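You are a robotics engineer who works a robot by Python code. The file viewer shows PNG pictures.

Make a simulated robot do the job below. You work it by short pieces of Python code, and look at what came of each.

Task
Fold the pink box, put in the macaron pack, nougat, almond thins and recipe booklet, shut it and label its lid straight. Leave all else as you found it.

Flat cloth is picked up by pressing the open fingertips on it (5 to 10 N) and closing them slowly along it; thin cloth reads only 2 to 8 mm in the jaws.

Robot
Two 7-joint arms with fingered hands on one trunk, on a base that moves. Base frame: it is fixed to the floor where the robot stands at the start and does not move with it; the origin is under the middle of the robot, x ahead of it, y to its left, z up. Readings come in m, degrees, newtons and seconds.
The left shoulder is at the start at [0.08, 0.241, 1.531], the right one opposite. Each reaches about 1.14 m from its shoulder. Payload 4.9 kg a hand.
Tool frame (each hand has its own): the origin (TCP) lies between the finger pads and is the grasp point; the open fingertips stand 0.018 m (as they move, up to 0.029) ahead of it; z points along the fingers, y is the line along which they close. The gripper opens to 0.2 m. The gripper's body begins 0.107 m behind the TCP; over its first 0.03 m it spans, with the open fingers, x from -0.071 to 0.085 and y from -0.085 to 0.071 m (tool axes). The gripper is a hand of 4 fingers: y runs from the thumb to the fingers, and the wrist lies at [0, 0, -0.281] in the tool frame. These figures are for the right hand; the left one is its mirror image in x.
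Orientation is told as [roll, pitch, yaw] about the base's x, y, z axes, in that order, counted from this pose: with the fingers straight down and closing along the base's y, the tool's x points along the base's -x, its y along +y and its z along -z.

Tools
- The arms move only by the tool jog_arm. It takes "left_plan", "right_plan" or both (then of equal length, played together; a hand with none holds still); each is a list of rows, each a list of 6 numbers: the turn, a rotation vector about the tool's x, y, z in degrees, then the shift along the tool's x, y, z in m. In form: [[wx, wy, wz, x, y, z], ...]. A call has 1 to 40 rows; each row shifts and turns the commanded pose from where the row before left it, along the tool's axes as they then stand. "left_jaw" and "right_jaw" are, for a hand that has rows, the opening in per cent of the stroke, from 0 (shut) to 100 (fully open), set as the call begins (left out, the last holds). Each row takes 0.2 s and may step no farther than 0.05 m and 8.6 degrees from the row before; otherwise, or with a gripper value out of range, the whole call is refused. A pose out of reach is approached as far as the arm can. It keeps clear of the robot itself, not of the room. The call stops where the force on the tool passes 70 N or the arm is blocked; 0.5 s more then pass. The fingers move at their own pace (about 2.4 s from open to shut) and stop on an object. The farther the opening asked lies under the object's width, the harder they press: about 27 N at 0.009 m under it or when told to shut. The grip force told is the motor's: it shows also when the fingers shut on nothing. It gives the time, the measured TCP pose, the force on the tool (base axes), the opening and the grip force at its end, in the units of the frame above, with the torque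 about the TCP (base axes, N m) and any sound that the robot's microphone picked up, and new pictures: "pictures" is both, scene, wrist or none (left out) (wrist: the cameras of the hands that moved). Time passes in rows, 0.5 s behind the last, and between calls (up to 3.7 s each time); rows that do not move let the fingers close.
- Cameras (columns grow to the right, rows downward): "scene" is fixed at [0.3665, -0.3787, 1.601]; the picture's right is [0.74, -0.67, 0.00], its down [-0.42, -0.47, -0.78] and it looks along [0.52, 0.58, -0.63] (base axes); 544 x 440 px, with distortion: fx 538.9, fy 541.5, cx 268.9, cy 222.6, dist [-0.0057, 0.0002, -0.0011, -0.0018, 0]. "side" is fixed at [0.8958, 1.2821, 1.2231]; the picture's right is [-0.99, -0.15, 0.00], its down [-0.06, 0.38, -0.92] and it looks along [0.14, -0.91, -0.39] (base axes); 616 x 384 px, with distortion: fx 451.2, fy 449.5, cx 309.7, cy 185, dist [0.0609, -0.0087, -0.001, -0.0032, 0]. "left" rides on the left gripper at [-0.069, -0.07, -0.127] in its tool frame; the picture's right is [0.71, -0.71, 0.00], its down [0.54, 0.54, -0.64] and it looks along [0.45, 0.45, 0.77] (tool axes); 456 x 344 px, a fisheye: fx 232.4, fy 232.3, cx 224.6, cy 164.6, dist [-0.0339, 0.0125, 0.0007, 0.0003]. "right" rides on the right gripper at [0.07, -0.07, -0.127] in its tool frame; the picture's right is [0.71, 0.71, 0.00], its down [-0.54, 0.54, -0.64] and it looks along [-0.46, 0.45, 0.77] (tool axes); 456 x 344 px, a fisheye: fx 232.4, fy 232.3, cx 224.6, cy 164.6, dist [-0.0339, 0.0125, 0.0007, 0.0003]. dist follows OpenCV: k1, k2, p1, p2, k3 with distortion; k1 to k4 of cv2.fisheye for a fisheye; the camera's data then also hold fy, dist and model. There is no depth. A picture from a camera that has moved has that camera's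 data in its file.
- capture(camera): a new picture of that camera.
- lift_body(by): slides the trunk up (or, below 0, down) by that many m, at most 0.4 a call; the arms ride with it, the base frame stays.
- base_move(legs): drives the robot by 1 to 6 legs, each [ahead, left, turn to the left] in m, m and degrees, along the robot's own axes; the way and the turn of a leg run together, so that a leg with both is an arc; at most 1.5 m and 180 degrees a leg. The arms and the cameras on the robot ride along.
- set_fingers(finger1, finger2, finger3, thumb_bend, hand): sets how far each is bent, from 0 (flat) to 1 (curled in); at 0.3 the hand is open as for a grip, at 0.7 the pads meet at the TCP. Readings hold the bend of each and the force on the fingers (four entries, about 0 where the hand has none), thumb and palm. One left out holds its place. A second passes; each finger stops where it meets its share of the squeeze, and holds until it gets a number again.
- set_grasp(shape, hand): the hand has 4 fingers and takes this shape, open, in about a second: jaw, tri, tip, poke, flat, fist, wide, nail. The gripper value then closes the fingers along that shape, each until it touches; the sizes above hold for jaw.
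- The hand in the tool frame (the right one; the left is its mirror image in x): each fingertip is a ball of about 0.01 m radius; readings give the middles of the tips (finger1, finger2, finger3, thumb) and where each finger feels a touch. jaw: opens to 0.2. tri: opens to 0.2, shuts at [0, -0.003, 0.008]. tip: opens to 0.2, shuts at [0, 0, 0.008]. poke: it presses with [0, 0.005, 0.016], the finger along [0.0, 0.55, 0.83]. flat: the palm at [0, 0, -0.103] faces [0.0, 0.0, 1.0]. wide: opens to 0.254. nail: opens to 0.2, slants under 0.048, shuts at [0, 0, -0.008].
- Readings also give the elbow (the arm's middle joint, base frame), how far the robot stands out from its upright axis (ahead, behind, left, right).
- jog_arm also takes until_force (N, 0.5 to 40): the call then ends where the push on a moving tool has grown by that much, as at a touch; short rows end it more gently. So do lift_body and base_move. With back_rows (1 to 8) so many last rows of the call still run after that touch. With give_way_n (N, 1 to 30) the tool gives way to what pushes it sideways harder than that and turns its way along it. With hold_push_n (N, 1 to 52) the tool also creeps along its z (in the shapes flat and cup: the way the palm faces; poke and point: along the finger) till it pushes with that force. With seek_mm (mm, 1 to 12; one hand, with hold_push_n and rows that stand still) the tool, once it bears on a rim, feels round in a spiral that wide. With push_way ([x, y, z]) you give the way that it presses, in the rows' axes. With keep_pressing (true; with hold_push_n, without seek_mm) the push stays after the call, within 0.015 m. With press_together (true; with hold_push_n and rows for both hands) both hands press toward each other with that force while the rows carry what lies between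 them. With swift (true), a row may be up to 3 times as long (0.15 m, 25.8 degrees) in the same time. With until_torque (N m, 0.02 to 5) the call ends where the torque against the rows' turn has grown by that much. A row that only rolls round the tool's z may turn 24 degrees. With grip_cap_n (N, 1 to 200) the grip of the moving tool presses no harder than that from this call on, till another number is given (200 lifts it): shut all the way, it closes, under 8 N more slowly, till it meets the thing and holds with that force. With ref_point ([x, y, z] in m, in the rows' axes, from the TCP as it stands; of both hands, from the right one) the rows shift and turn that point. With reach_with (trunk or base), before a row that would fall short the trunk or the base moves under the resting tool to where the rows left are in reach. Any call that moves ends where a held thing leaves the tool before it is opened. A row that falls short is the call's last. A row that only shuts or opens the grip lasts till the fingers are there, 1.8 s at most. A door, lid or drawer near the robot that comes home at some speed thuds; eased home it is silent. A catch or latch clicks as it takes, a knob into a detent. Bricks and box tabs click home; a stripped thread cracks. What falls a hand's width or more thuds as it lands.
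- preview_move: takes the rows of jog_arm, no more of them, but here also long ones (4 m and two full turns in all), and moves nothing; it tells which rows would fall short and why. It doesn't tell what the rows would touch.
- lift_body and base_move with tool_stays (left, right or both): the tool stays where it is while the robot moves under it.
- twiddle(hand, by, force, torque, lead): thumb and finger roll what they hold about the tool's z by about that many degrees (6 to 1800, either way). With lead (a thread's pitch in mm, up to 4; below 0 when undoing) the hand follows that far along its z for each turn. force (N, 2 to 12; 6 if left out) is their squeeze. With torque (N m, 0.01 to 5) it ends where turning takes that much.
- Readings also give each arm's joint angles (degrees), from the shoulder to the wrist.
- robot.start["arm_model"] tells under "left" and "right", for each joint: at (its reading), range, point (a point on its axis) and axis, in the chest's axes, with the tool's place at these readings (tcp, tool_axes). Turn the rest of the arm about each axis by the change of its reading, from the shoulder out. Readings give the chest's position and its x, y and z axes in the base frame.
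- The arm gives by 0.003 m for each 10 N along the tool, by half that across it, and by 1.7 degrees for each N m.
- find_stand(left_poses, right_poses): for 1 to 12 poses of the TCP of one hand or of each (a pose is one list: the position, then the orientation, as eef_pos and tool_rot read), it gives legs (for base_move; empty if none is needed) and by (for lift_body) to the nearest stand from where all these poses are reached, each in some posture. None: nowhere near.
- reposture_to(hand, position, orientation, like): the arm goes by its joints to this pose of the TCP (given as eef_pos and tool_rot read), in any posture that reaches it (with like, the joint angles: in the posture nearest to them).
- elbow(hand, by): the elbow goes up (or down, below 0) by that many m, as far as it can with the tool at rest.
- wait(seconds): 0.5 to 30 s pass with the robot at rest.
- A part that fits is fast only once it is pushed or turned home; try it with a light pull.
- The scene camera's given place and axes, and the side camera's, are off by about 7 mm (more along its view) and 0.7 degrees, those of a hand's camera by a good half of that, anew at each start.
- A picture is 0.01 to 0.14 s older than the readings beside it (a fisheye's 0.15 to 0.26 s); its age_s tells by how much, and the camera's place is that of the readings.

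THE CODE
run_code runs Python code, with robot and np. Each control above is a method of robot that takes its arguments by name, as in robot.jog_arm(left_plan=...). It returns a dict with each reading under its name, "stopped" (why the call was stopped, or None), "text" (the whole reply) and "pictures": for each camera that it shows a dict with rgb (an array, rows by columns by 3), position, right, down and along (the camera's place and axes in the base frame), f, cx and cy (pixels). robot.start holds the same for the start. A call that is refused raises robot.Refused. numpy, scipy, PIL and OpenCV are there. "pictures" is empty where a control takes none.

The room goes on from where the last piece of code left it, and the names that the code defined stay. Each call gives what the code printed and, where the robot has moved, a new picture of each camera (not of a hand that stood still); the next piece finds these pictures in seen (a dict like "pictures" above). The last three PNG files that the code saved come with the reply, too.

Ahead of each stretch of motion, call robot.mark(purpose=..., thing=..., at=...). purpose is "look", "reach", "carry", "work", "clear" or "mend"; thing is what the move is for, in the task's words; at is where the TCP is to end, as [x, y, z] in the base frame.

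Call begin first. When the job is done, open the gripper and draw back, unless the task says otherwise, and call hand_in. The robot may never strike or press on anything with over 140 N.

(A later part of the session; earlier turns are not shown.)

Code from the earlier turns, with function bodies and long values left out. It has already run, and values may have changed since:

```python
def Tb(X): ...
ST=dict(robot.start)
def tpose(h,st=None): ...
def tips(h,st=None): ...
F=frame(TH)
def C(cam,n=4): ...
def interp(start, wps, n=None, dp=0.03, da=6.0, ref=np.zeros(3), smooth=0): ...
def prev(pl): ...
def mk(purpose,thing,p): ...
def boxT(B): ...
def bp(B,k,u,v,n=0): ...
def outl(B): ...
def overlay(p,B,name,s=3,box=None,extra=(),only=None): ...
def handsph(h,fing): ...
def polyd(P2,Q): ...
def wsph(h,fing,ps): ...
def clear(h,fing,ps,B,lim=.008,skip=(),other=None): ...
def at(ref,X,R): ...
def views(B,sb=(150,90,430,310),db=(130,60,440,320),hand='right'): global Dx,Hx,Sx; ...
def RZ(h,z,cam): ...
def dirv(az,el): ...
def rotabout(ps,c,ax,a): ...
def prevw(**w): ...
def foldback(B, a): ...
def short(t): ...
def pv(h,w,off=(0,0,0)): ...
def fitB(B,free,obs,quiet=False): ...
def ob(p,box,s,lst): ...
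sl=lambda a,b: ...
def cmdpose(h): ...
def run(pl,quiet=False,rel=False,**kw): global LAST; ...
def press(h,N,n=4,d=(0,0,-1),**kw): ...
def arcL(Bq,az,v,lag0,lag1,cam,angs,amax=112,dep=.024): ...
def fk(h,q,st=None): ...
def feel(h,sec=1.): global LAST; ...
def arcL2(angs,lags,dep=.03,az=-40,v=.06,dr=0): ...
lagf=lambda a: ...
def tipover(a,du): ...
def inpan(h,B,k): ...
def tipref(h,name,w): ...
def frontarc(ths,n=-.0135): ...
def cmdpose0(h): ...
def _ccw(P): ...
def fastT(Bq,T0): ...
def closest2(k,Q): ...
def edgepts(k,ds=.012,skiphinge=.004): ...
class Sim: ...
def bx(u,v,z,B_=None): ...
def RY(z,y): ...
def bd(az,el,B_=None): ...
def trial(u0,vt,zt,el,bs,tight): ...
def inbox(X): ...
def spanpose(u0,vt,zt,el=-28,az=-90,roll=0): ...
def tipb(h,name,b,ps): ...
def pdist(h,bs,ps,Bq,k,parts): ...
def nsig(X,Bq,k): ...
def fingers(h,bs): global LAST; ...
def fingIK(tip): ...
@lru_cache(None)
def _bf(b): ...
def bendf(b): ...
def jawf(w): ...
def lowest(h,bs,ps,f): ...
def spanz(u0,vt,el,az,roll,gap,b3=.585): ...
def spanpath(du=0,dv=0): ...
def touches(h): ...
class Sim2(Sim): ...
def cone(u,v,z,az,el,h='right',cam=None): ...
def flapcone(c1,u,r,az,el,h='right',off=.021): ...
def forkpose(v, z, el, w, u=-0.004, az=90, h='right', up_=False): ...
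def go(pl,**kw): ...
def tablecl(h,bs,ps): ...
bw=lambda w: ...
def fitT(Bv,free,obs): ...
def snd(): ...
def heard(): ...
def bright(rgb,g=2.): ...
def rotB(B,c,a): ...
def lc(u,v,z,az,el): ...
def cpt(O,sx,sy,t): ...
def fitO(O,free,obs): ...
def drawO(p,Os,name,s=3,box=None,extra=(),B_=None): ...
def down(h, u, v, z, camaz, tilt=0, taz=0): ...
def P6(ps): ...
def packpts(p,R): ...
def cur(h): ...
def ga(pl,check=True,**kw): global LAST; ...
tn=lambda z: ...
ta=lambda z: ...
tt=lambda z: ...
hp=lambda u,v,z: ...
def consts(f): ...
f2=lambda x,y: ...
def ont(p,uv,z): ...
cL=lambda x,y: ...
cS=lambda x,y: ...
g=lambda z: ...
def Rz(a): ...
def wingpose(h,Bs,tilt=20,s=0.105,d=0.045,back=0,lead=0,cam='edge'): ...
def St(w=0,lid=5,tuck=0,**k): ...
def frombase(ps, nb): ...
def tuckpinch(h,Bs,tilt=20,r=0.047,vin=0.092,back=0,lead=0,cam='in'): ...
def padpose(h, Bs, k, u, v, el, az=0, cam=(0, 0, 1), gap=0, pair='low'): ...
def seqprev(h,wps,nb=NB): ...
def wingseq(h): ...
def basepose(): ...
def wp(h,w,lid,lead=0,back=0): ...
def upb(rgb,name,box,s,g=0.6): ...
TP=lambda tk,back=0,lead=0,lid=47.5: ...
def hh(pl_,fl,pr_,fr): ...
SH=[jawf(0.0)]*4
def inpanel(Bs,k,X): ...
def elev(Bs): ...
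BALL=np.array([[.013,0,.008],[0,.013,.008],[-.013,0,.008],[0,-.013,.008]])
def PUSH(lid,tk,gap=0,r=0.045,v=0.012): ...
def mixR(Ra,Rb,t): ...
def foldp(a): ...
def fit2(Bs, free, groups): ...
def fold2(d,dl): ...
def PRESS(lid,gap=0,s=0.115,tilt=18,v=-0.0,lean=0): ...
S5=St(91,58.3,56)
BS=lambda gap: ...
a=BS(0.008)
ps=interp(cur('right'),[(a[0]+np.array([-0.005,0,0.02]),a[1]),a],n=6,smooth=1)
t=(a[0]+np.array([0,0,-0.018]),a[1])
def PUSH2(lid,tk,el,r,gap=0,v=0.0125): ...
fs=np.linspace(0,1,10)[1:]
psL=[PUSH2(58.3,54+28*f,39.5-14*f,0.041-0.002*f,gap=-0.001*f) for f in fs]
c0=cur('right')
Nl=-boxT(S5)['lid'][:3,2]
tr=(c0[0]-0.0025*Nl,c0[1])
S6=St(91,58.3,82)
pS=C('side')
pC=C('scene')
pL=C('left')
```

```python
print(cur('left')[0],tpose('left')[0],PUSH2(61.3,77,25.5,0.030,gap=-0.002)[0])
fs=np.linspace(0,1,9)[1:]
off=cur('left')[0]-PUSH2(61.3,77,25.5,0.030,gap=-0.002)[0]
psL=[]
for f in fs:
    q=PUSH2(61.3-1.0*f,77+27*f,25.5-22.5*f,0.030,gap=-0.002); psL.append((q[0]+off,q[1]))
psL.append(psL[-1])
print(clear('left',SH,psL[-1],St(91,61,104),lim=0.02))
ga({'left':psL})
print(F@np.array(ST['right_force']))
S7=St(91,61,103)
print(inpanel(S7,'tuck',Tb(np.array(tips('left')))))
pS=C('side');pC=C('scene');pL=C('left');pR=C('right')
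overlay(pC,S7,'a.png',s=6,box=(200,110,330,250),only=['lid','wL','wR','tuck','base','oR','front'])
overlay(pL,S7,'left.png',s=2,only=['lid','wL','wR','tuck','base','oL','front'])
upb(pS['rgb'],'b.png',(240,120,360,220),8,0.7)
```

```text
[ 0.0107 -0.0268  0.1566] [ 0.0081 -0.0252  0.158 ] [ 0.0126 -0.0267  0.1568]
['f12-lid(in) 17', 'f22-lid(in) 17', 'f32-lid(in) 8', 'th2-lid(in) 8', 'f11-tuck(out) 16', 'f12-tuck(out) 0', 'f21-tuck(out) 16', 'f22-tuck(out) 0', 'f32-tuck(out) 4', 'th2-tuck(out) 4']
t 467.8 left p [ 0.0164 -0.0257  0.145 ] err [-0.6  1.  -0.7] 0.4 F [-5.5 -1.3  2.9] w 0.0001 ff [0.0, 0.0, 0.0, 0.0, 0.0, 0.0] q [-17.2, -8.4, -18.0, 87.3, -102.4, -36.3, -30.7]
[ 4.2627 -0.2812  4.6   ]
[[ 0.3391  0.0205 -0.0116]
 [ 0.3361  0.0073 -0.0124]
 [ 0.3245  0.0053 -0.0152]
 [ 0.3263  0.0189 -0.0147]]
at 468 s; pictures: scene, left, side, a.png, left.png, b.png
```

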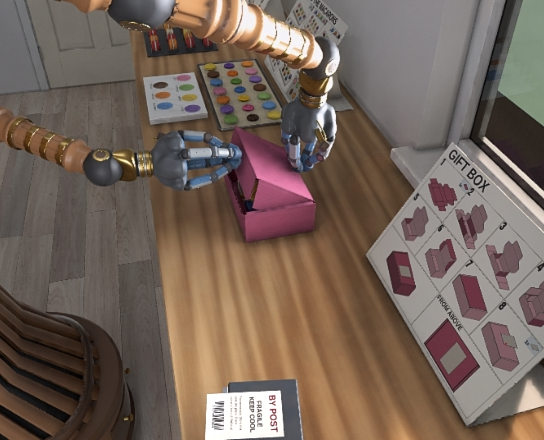

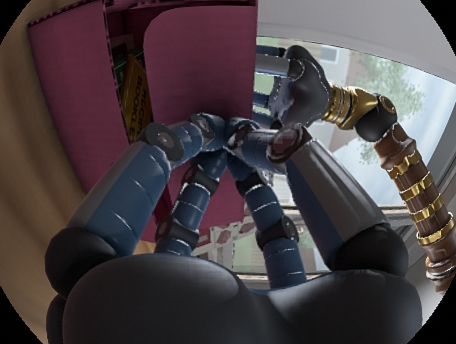

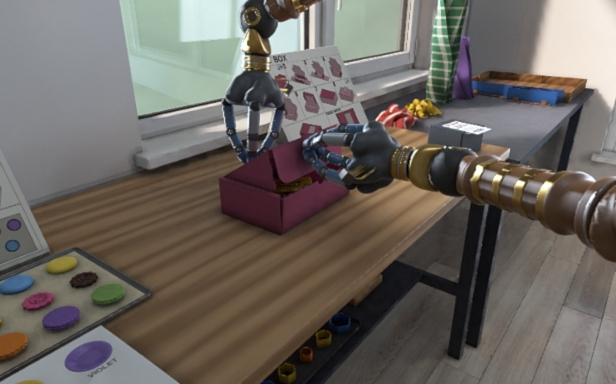

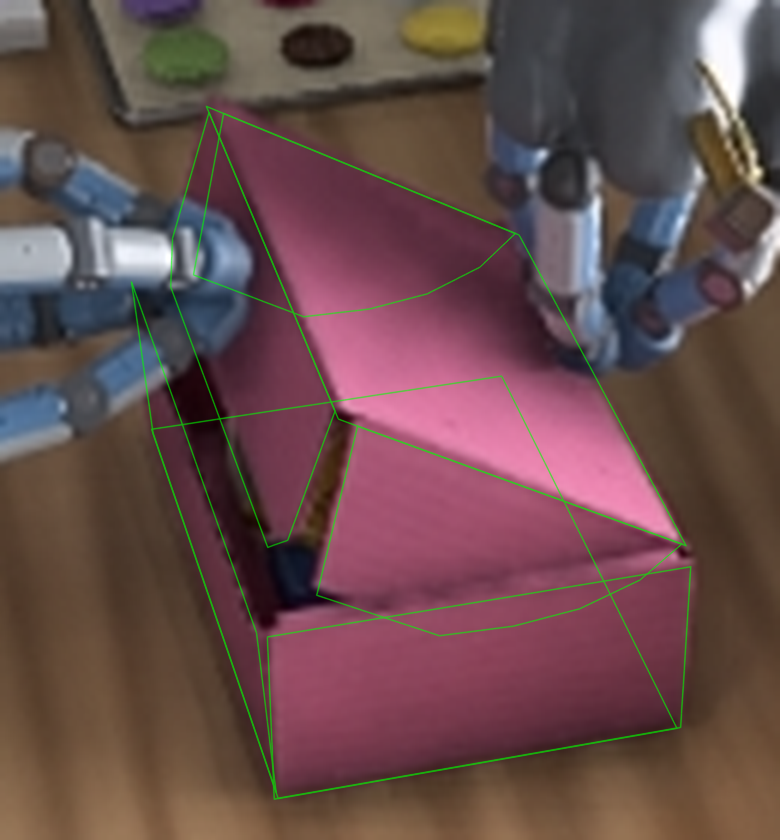

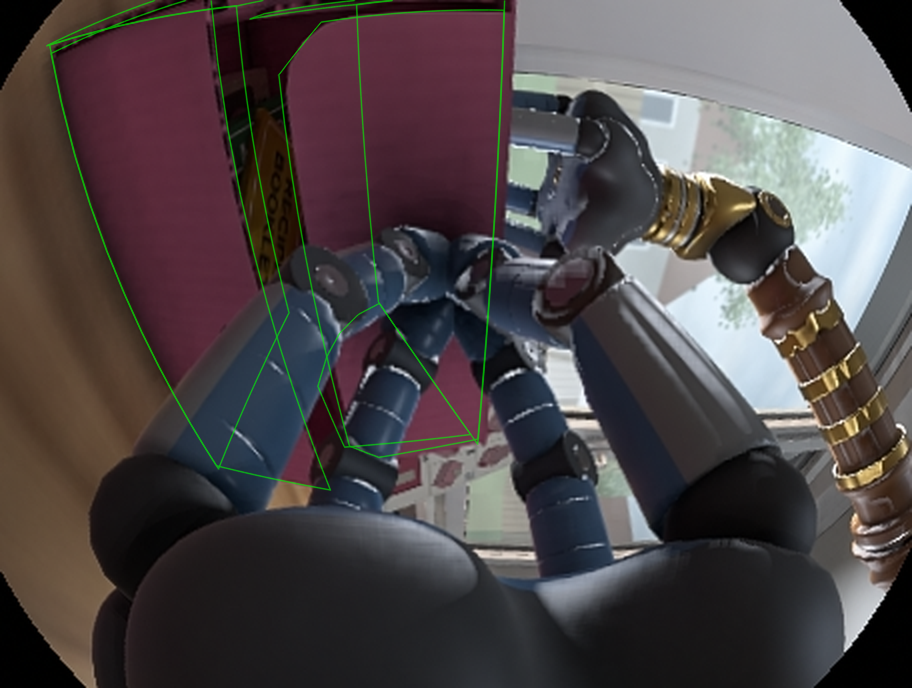

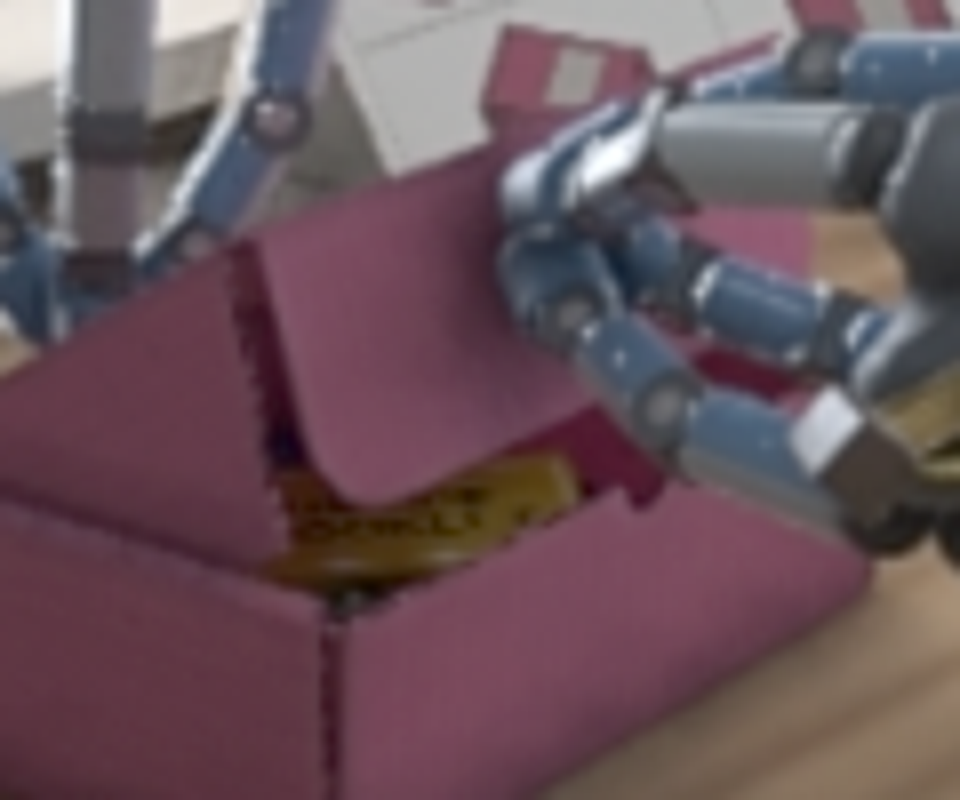

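```python
fs=np.linspace(0,1,8)[1:]
base_=PUSH2(60.3,104,3,0.030,gap=-0.002); off=cur('left')[0]-base_[0]
psL=[]
for f in fs:
    q=PUSH2(60.3+13*f,104,3-5*f,0.030+0.001*f,gap=-0.002); psL.append((q[0]+off,q[1]))
psL.append(psL[-1])
print(clear('left',SH,psL[-1],St(91,73,104),lim=0.03), inbox(bp(St(91,72,103),'tuck',0.382,0)))
c0=cur('right'); tr=(c0[0]+np.array([-0.001,0,-0.001]),c0[1])
print(prev({'left':psL})[:60])
```

```text
['f11-front(out) 6', 'f12-front(out) 5', 'f21-front(out) 6', 'f22-front(out) 5', 'f32-front(in) 26', 'th2-front(in) 26', 'f12-lid(in) 20', 'f22-lid(in) 20', 'f31-lid(in) 23', 'f32-lid(in) 9', 'th1-lid(in) 23', 'th2-lid(in) 9', 'f11-tuck(out) 18', 'f12-tuck(out) 0', 'f21-tuck(out) 18', 'f22-tuck(out) 0', 'f31-tuck(out) 23', 'f32-tuck(out) 2', 'th1-tuck(out) 23', 'th2-tuck(out) 2'] [-0.0494 -0.0022  0.063 ]
every row is in reach
left fingertips at the last pose, as n
at 468 s; pictures: scene, side
```

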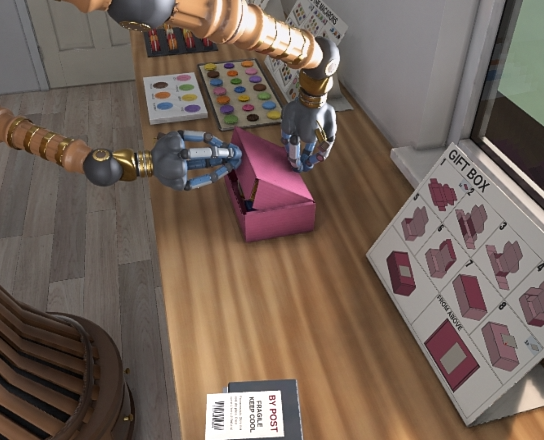

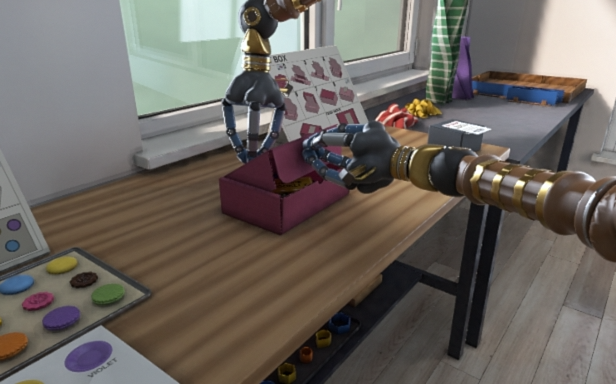

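```python
psL=[]
for f in fs:
    q=PUSH2(60.3+12*f,104,3-4*f,0.030+0.001*f,gap=-0.002); psL.append((q[0]+off,q[1]))
psL.append(psL[-1])
mk('work','lid of the pink box (tuck flap)',psL[-1][0])
ga({'left':psL,'right':[tr]*len(psL)})
S8=St(91,71,103)
print(inpanel(S8,'tuck',Tb(np.array(tips('left')))))
pS=C('side');pC=C('scene');pL=C('left');pR=C('right')
overlay(pC,S8,'a.png',s=6,box=(200,110,330,250),only=['lid','wL','wR','tuck','base','oR','front'])
overlay(pL,S8,'left.png',s=2,only=['lid','wL','wR','tuck','base','oL','front'])
upb(pS['rgb'],'b.png',(240,120,360,220),8,0.7)
```

```text
t 469.6 left p [ 0.0059 -0.0262  0.1114] err [-1.7  0.6 -0.4] 0.5 F [-1.9  0.2  0.6] w 0.0001 ff [0.0, 0.1, 0.0, 0.0, 0.0, 0.0] q [-19.8, -6.6, -16.9, 77.5, -116.5, -41.9, -14.5]
t 469.6 right p [ 0.1851 -0.0218  0.1   ] err [ 0.3 -0.2  2.4] 0.4 F [ 4.9 -1.1  6.6] w 0.0 ff [0.0, 0.0, 0.0, 0.1, 0.0, 0.0] q [-2.2, 72.3, -120.8, 27.9, -58.5, 57.4, 69.2]
[[ 0.3452  0.0201 -0.0129]
 [ 0.3421  0.0069 -0.0134]
 [ 0.3303  0.0049 -0.015 ]
 [ 0.3321  0.0185 -0.0147]]
at 470 s; pictures: scene, left, side, a.png, left.png, b.png
```

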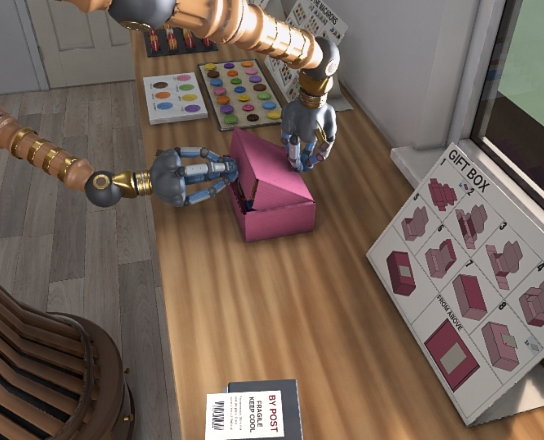

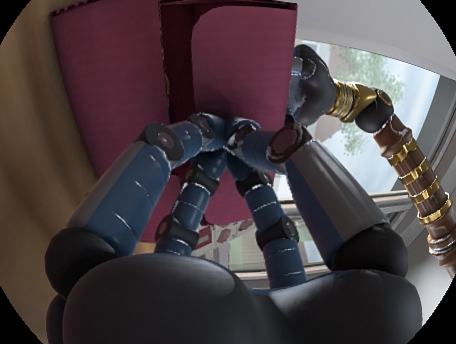

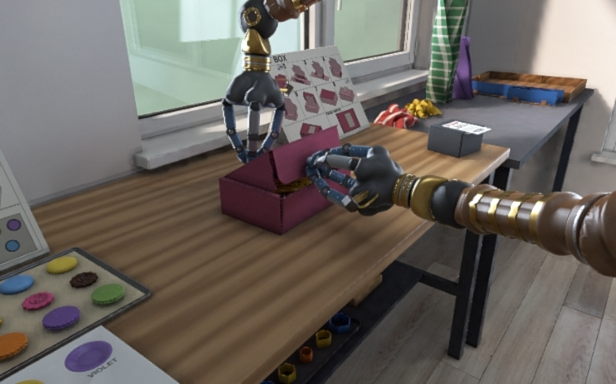

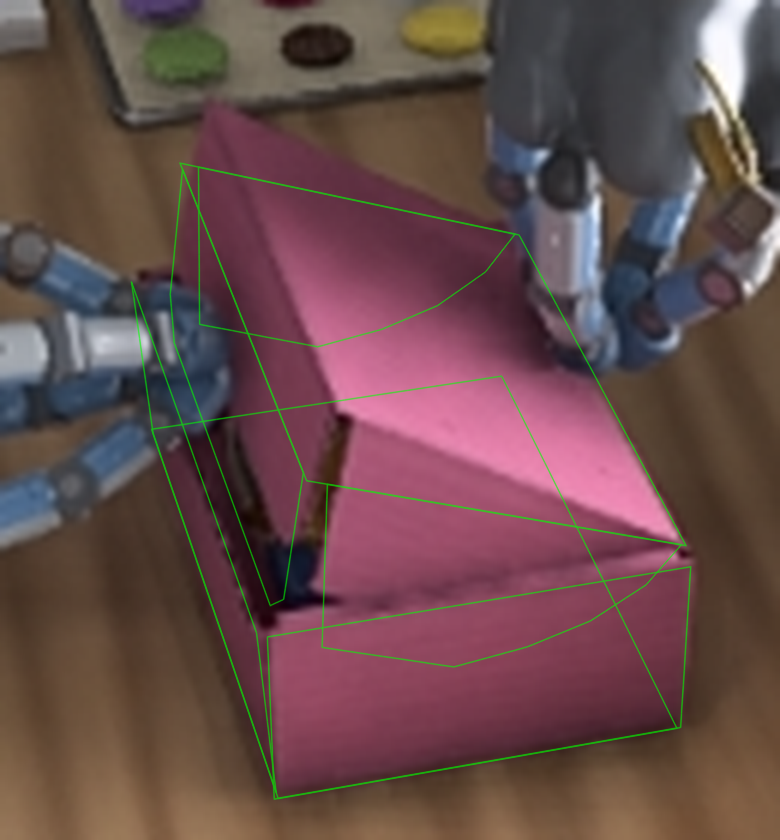

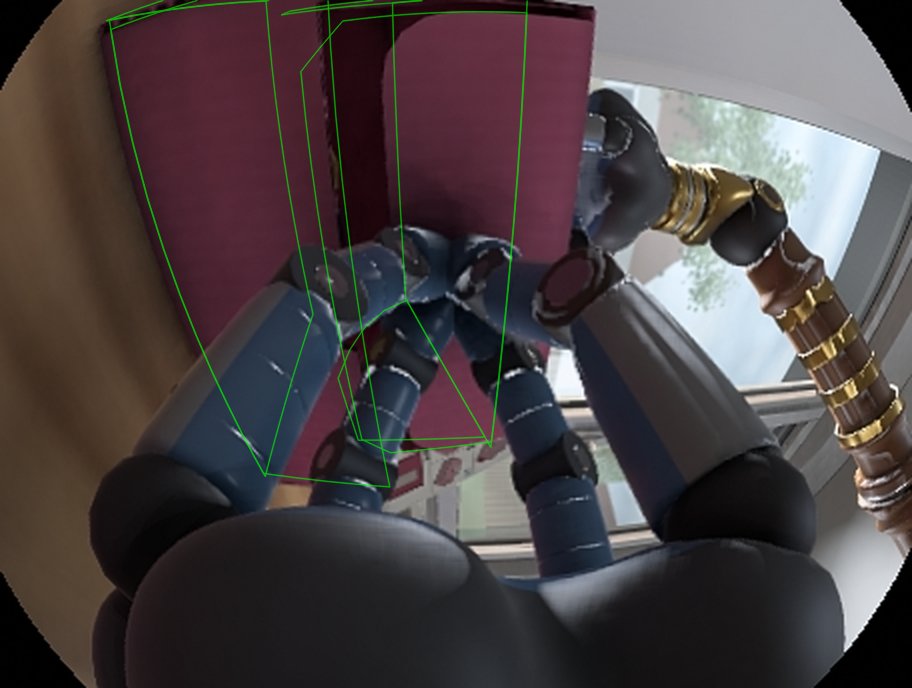

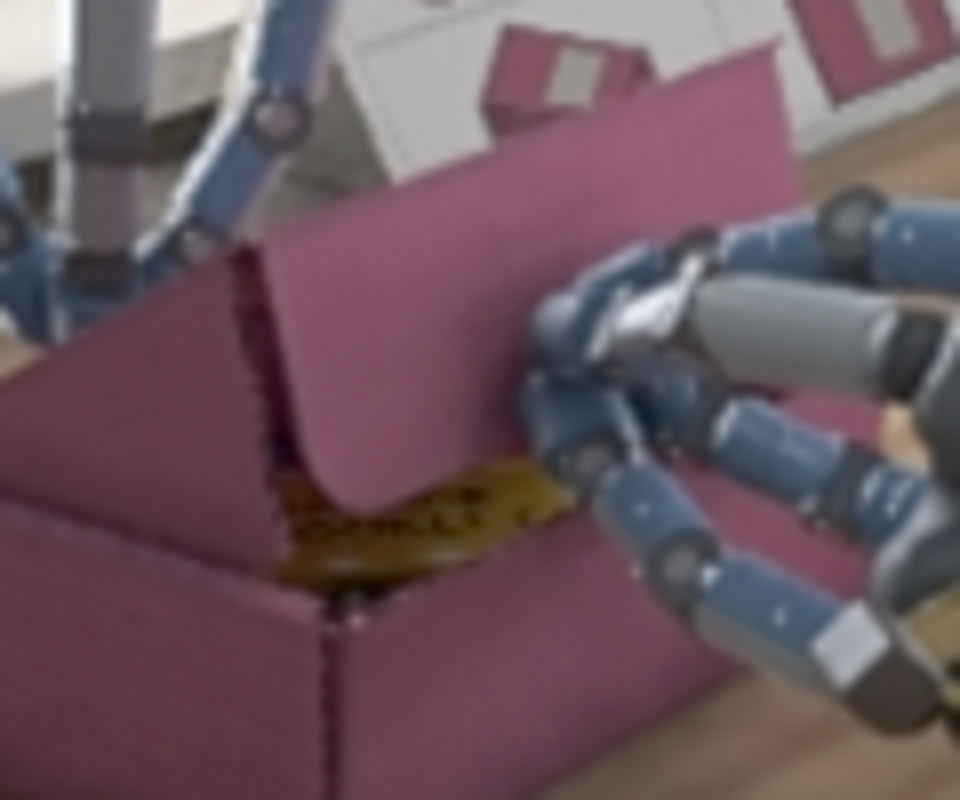

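```python
S8=St(91,60.7,104)
print(inpanel(S8,'lid',Tb(np.array(tips('right')))),inpanel(S8,'tuck',Tb(np.array(tips('left')))))
PR=lambda lid,s,gap=0: PRESS(lid,gap,s=s,v=0.008,tilt=10,lean=2)
print(cur('right')[0],tpose('right')[0],PR(60.7,0.006)[0])
ps=[PR(60.7,s,0.0) for s in [0.015,0.03,0.05,0.07,0.088,0.10]]+[PR(l,0.10,-0.001) for l in [62.5,65,67.5,70,71.5,71.5]]
print(clear('right',SH,ps[5],S8,lim=0.01),hh(tpose('left'),SH,ps[-1],SH))
mk('work','lid of the pink box',ps[-1][0])
ga({'right':ps},until_force=14)
print(F@np.array(ST['left_force']))
S9=St(91,71,103)
print(inpanel(S9,'lid',Tb(np.array(tips('right')))))
pS=C('side');pC=C('scene');pL=C('left');pR=C('right')
overlay(pC,S9,'a.png',s=6,box=(200,110,330,250),only=['lid','wL','wR','tuck','base','oR','front'])
overlay(pL,S9,'left.png',s=2,only=['lid','wL','wR','tuck','base','oL','front'])
upb(pS['rgb'],'b.png',(240,120,360,220),8,0.7)
```

```text
[[ 0.1605  0.01   -0.0109]
 [ 0.1624  0.0235 -0.0129]
 [ 0.1504  0.0221 -0.0186]
 [ 0.1506  0.01   -0.0173]] [[ 0.3741  0.0201 -0.0115]
 [ 0.3712  0.0069 -0.0125]
 [ 0.3598  0.0049 -0.016 ]
 [ 0.3615  0.0185 -0.0153]]
[ 0.1848 -0.0216  0.0976] [ 0.1851 -0.0218  0.1   ] [ 0.1871 -0.0213  0.1023]
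['f12-lid(out) 1', 'f22-lid(out) 3', 'th2-lid(out) 9'] (46, np.str_('f32'), np.str_('f11'))
t 474.8 right p [ 0.0943 -0.0228  0.1381] err [-2.2 -0.3  3. ] 0.3 F [4.6 0.9 4.9] w 0.0 ff [0.1, 0.0, 0.0, 0.0, 0.0, 0.0] q [11.3, 84.7, -127.7, 68.9, -70.8, 46.0, 95.2]
[-4.048   0.5133 -0.9   ]
[[ 0.2569  0.0102 -0.0136]
 [ 0.2585  0.0237 -0.0157]
 [ 0.2456  0.0224 -0.0192]
 [ 0.246   0.0102 -0.0181]]
at 475 s; pictures: scene, right, side, a.png, left.png, b.png
```

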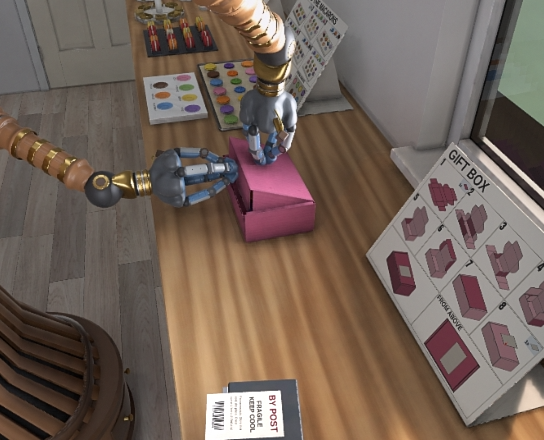

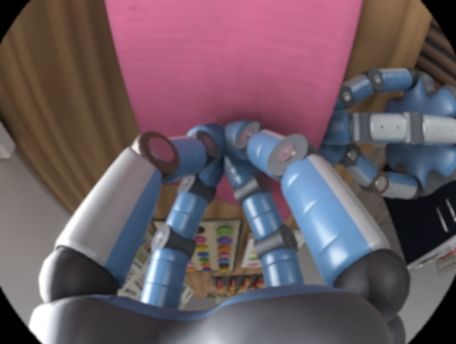

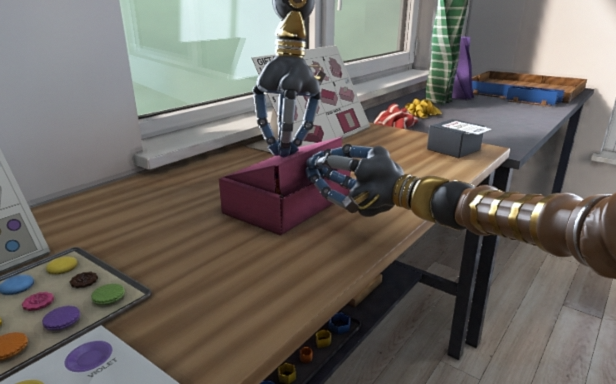

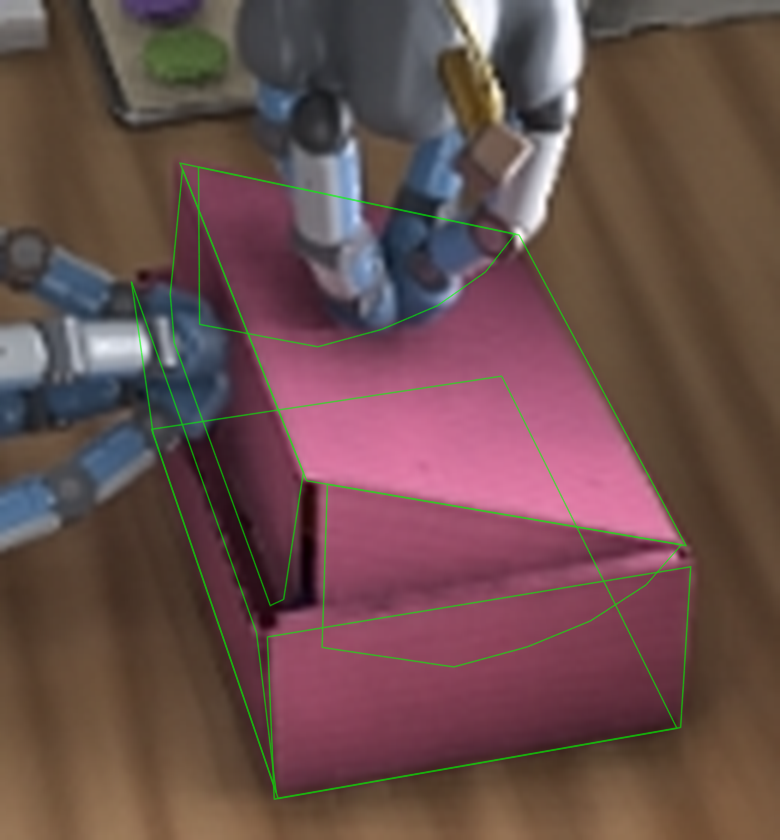

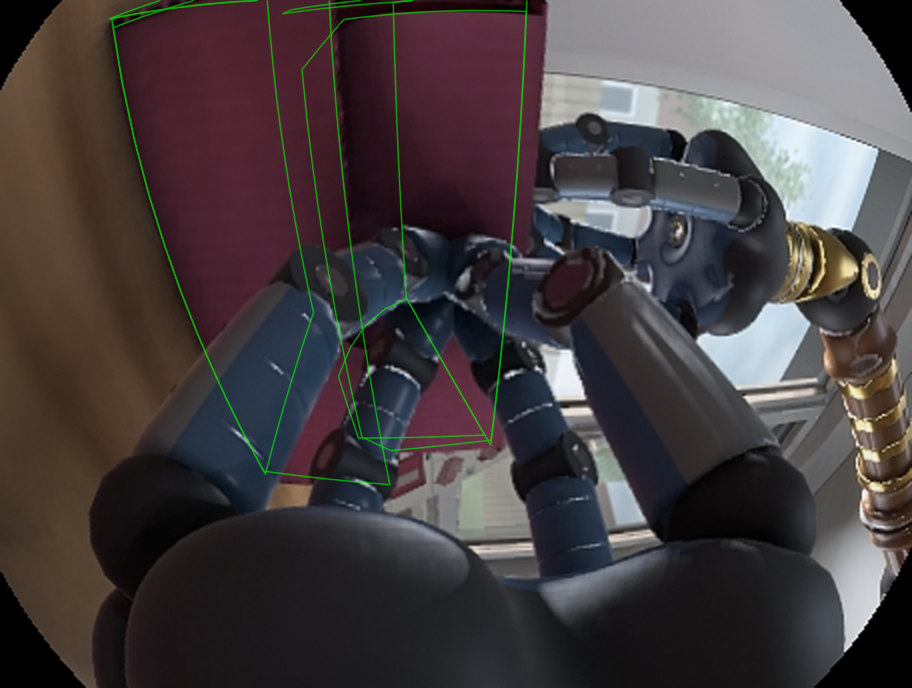

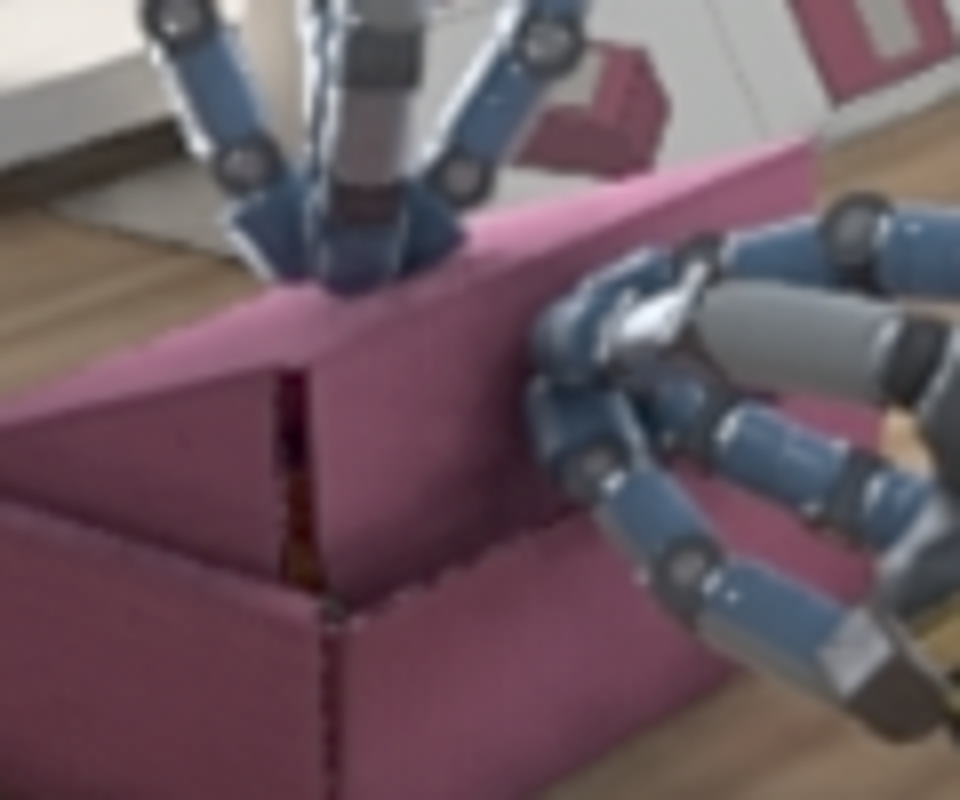

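```python
c0=cur('left')
l1=(c0[0]+np.array([-0.016,0,0.003]),c0[1]); l2=(c0[0]+np.array([-0.045,0.02,0.02]),c0[1])
lids=[71.5,72.5,75,78,81,84,86.5,89,90.5,92,92]
psR=[PR(l,0.10+0.004*(l-71.5)/20,-0.001) for l in lids]
psL=[(c0[0]+np.array([-0.007,0,0.001]),c0[1]),l1]+interp(l1,[l2],n=4); psL+= [l2]*(len(psR)-len(psL))
mk('work','lid of the pink box',psR[-1][0])
ga({'left':psL,'right':psR},until_force=16)
S10=St(91,91.5,90)
print(inpanel(S10,'lid',Tb(np.array(tips('right')))))
pS=C('side');pC=C('scene');pL=C('left');pR=C('right')
overlay(pC,S10,'a.png',s=6,box=(200,110,330,250),only=['lid','base','oR','front'])
upb(pL['rgb'],'left.png',(60,0,400,260),3,0.7)
upb(pS['rgb'],'b.png',(210,130,360,240),7,0.7)
```

```text
t 479.2 left p [-0.0371 -0.0056  0.1316] err [ 0.2  1.2 -0.2] 0.2 F [-0.5 -1.3  0.3] w 0.0001 ff [0.1, 0.0, 0.0, 0.1, 0.0, 0.0] q [-19.9, -13.6, -15.8, 86.3, -116.8, -40.3, -16.9]
t 479.2 right p [ 0.0573 -0.0219  0.1016] err [-5.9  0.9 -0. ] 0.2 F [0.8 0.1 2.8] w 0.0 ff [0.1, 0.1, 0.1, 0.0, 0.0, 0.0] q [12.6, 81.1, -127.6, 72.0, -77.9, 44.2, 100.4]
[[ 0.2839  0.0129 -0.0108]
 [ 0.2829  0.0251 -0.0131]
 [ 0.2709  0.0246 -0.0117]
 [ 0.2703  0.0116 -0.011 ]]
at 479 s; pictures: scene, right, left, side, a.png, left.png, b.png
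```

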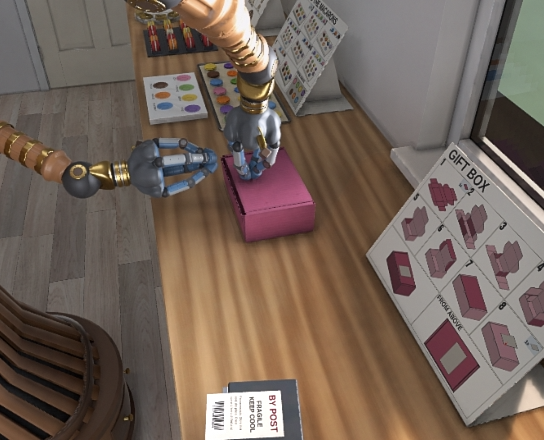

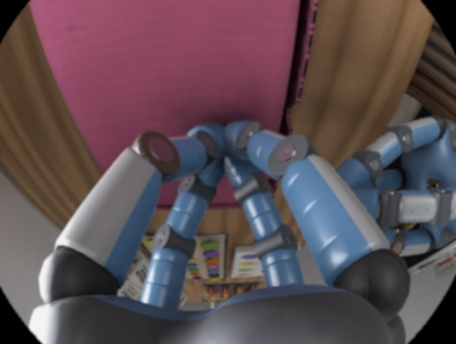

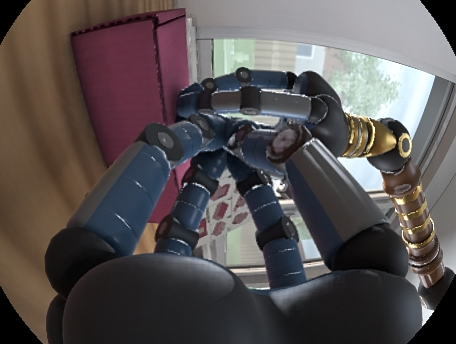

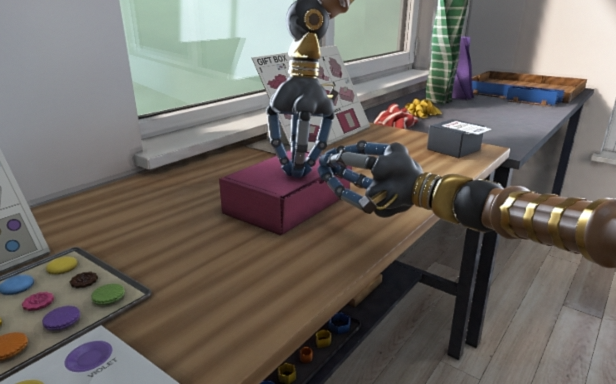

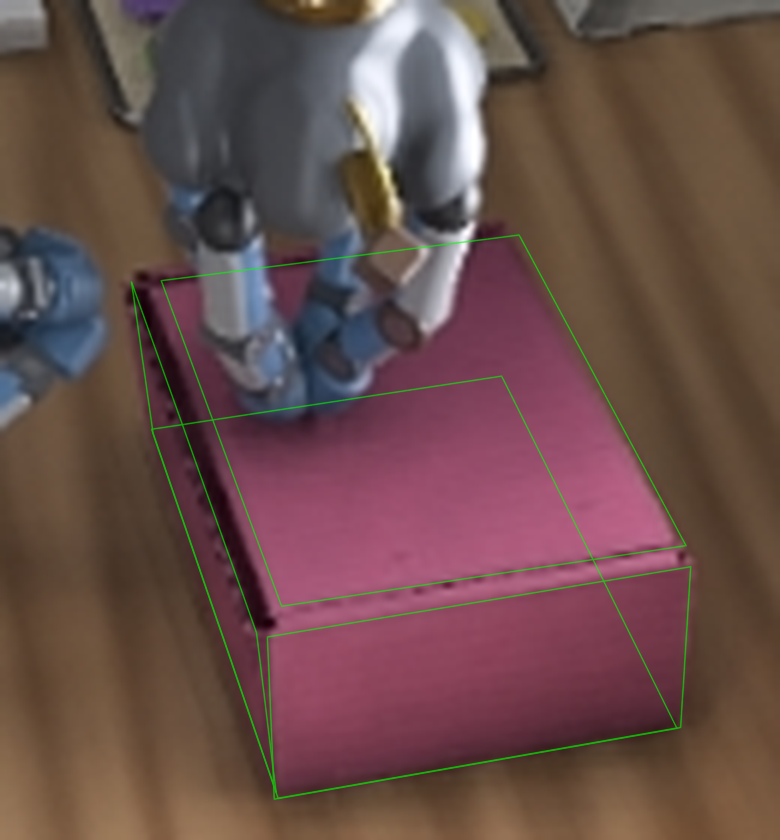

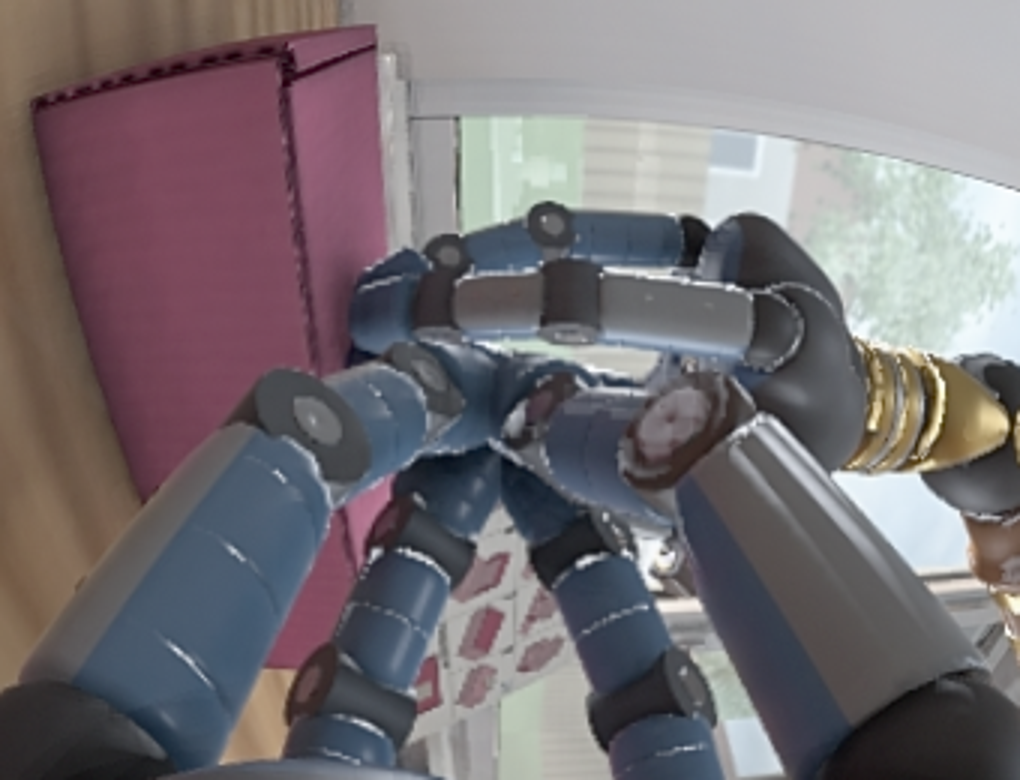

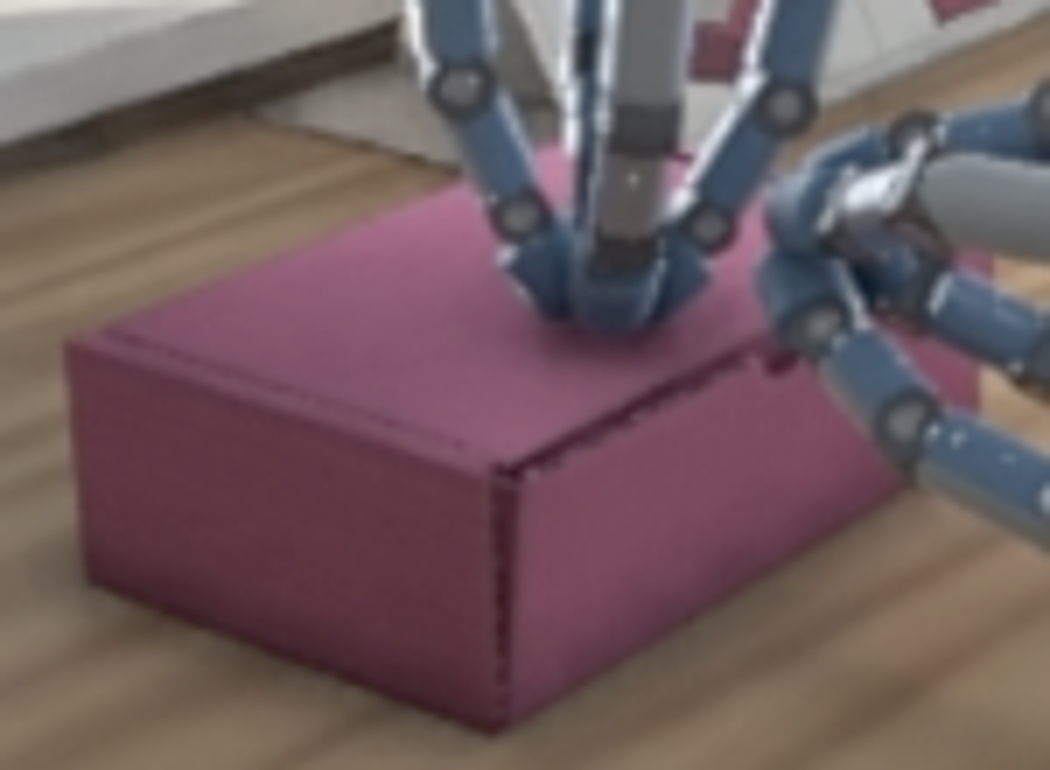

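```python
pC=C('scene',12)
upb(pC['rgb'],'a.png',(195,365,315,440),9,1.0)
upb(pC['rgb'],'b.png',(360,130,544,430),4,0.8)
pS=C('side',12)
upb(pS['rgb'],'s.png',(415,105,505,170),11,0.9)
```

```text
at 479 s; pictures: a.png, b.png, s.png
```

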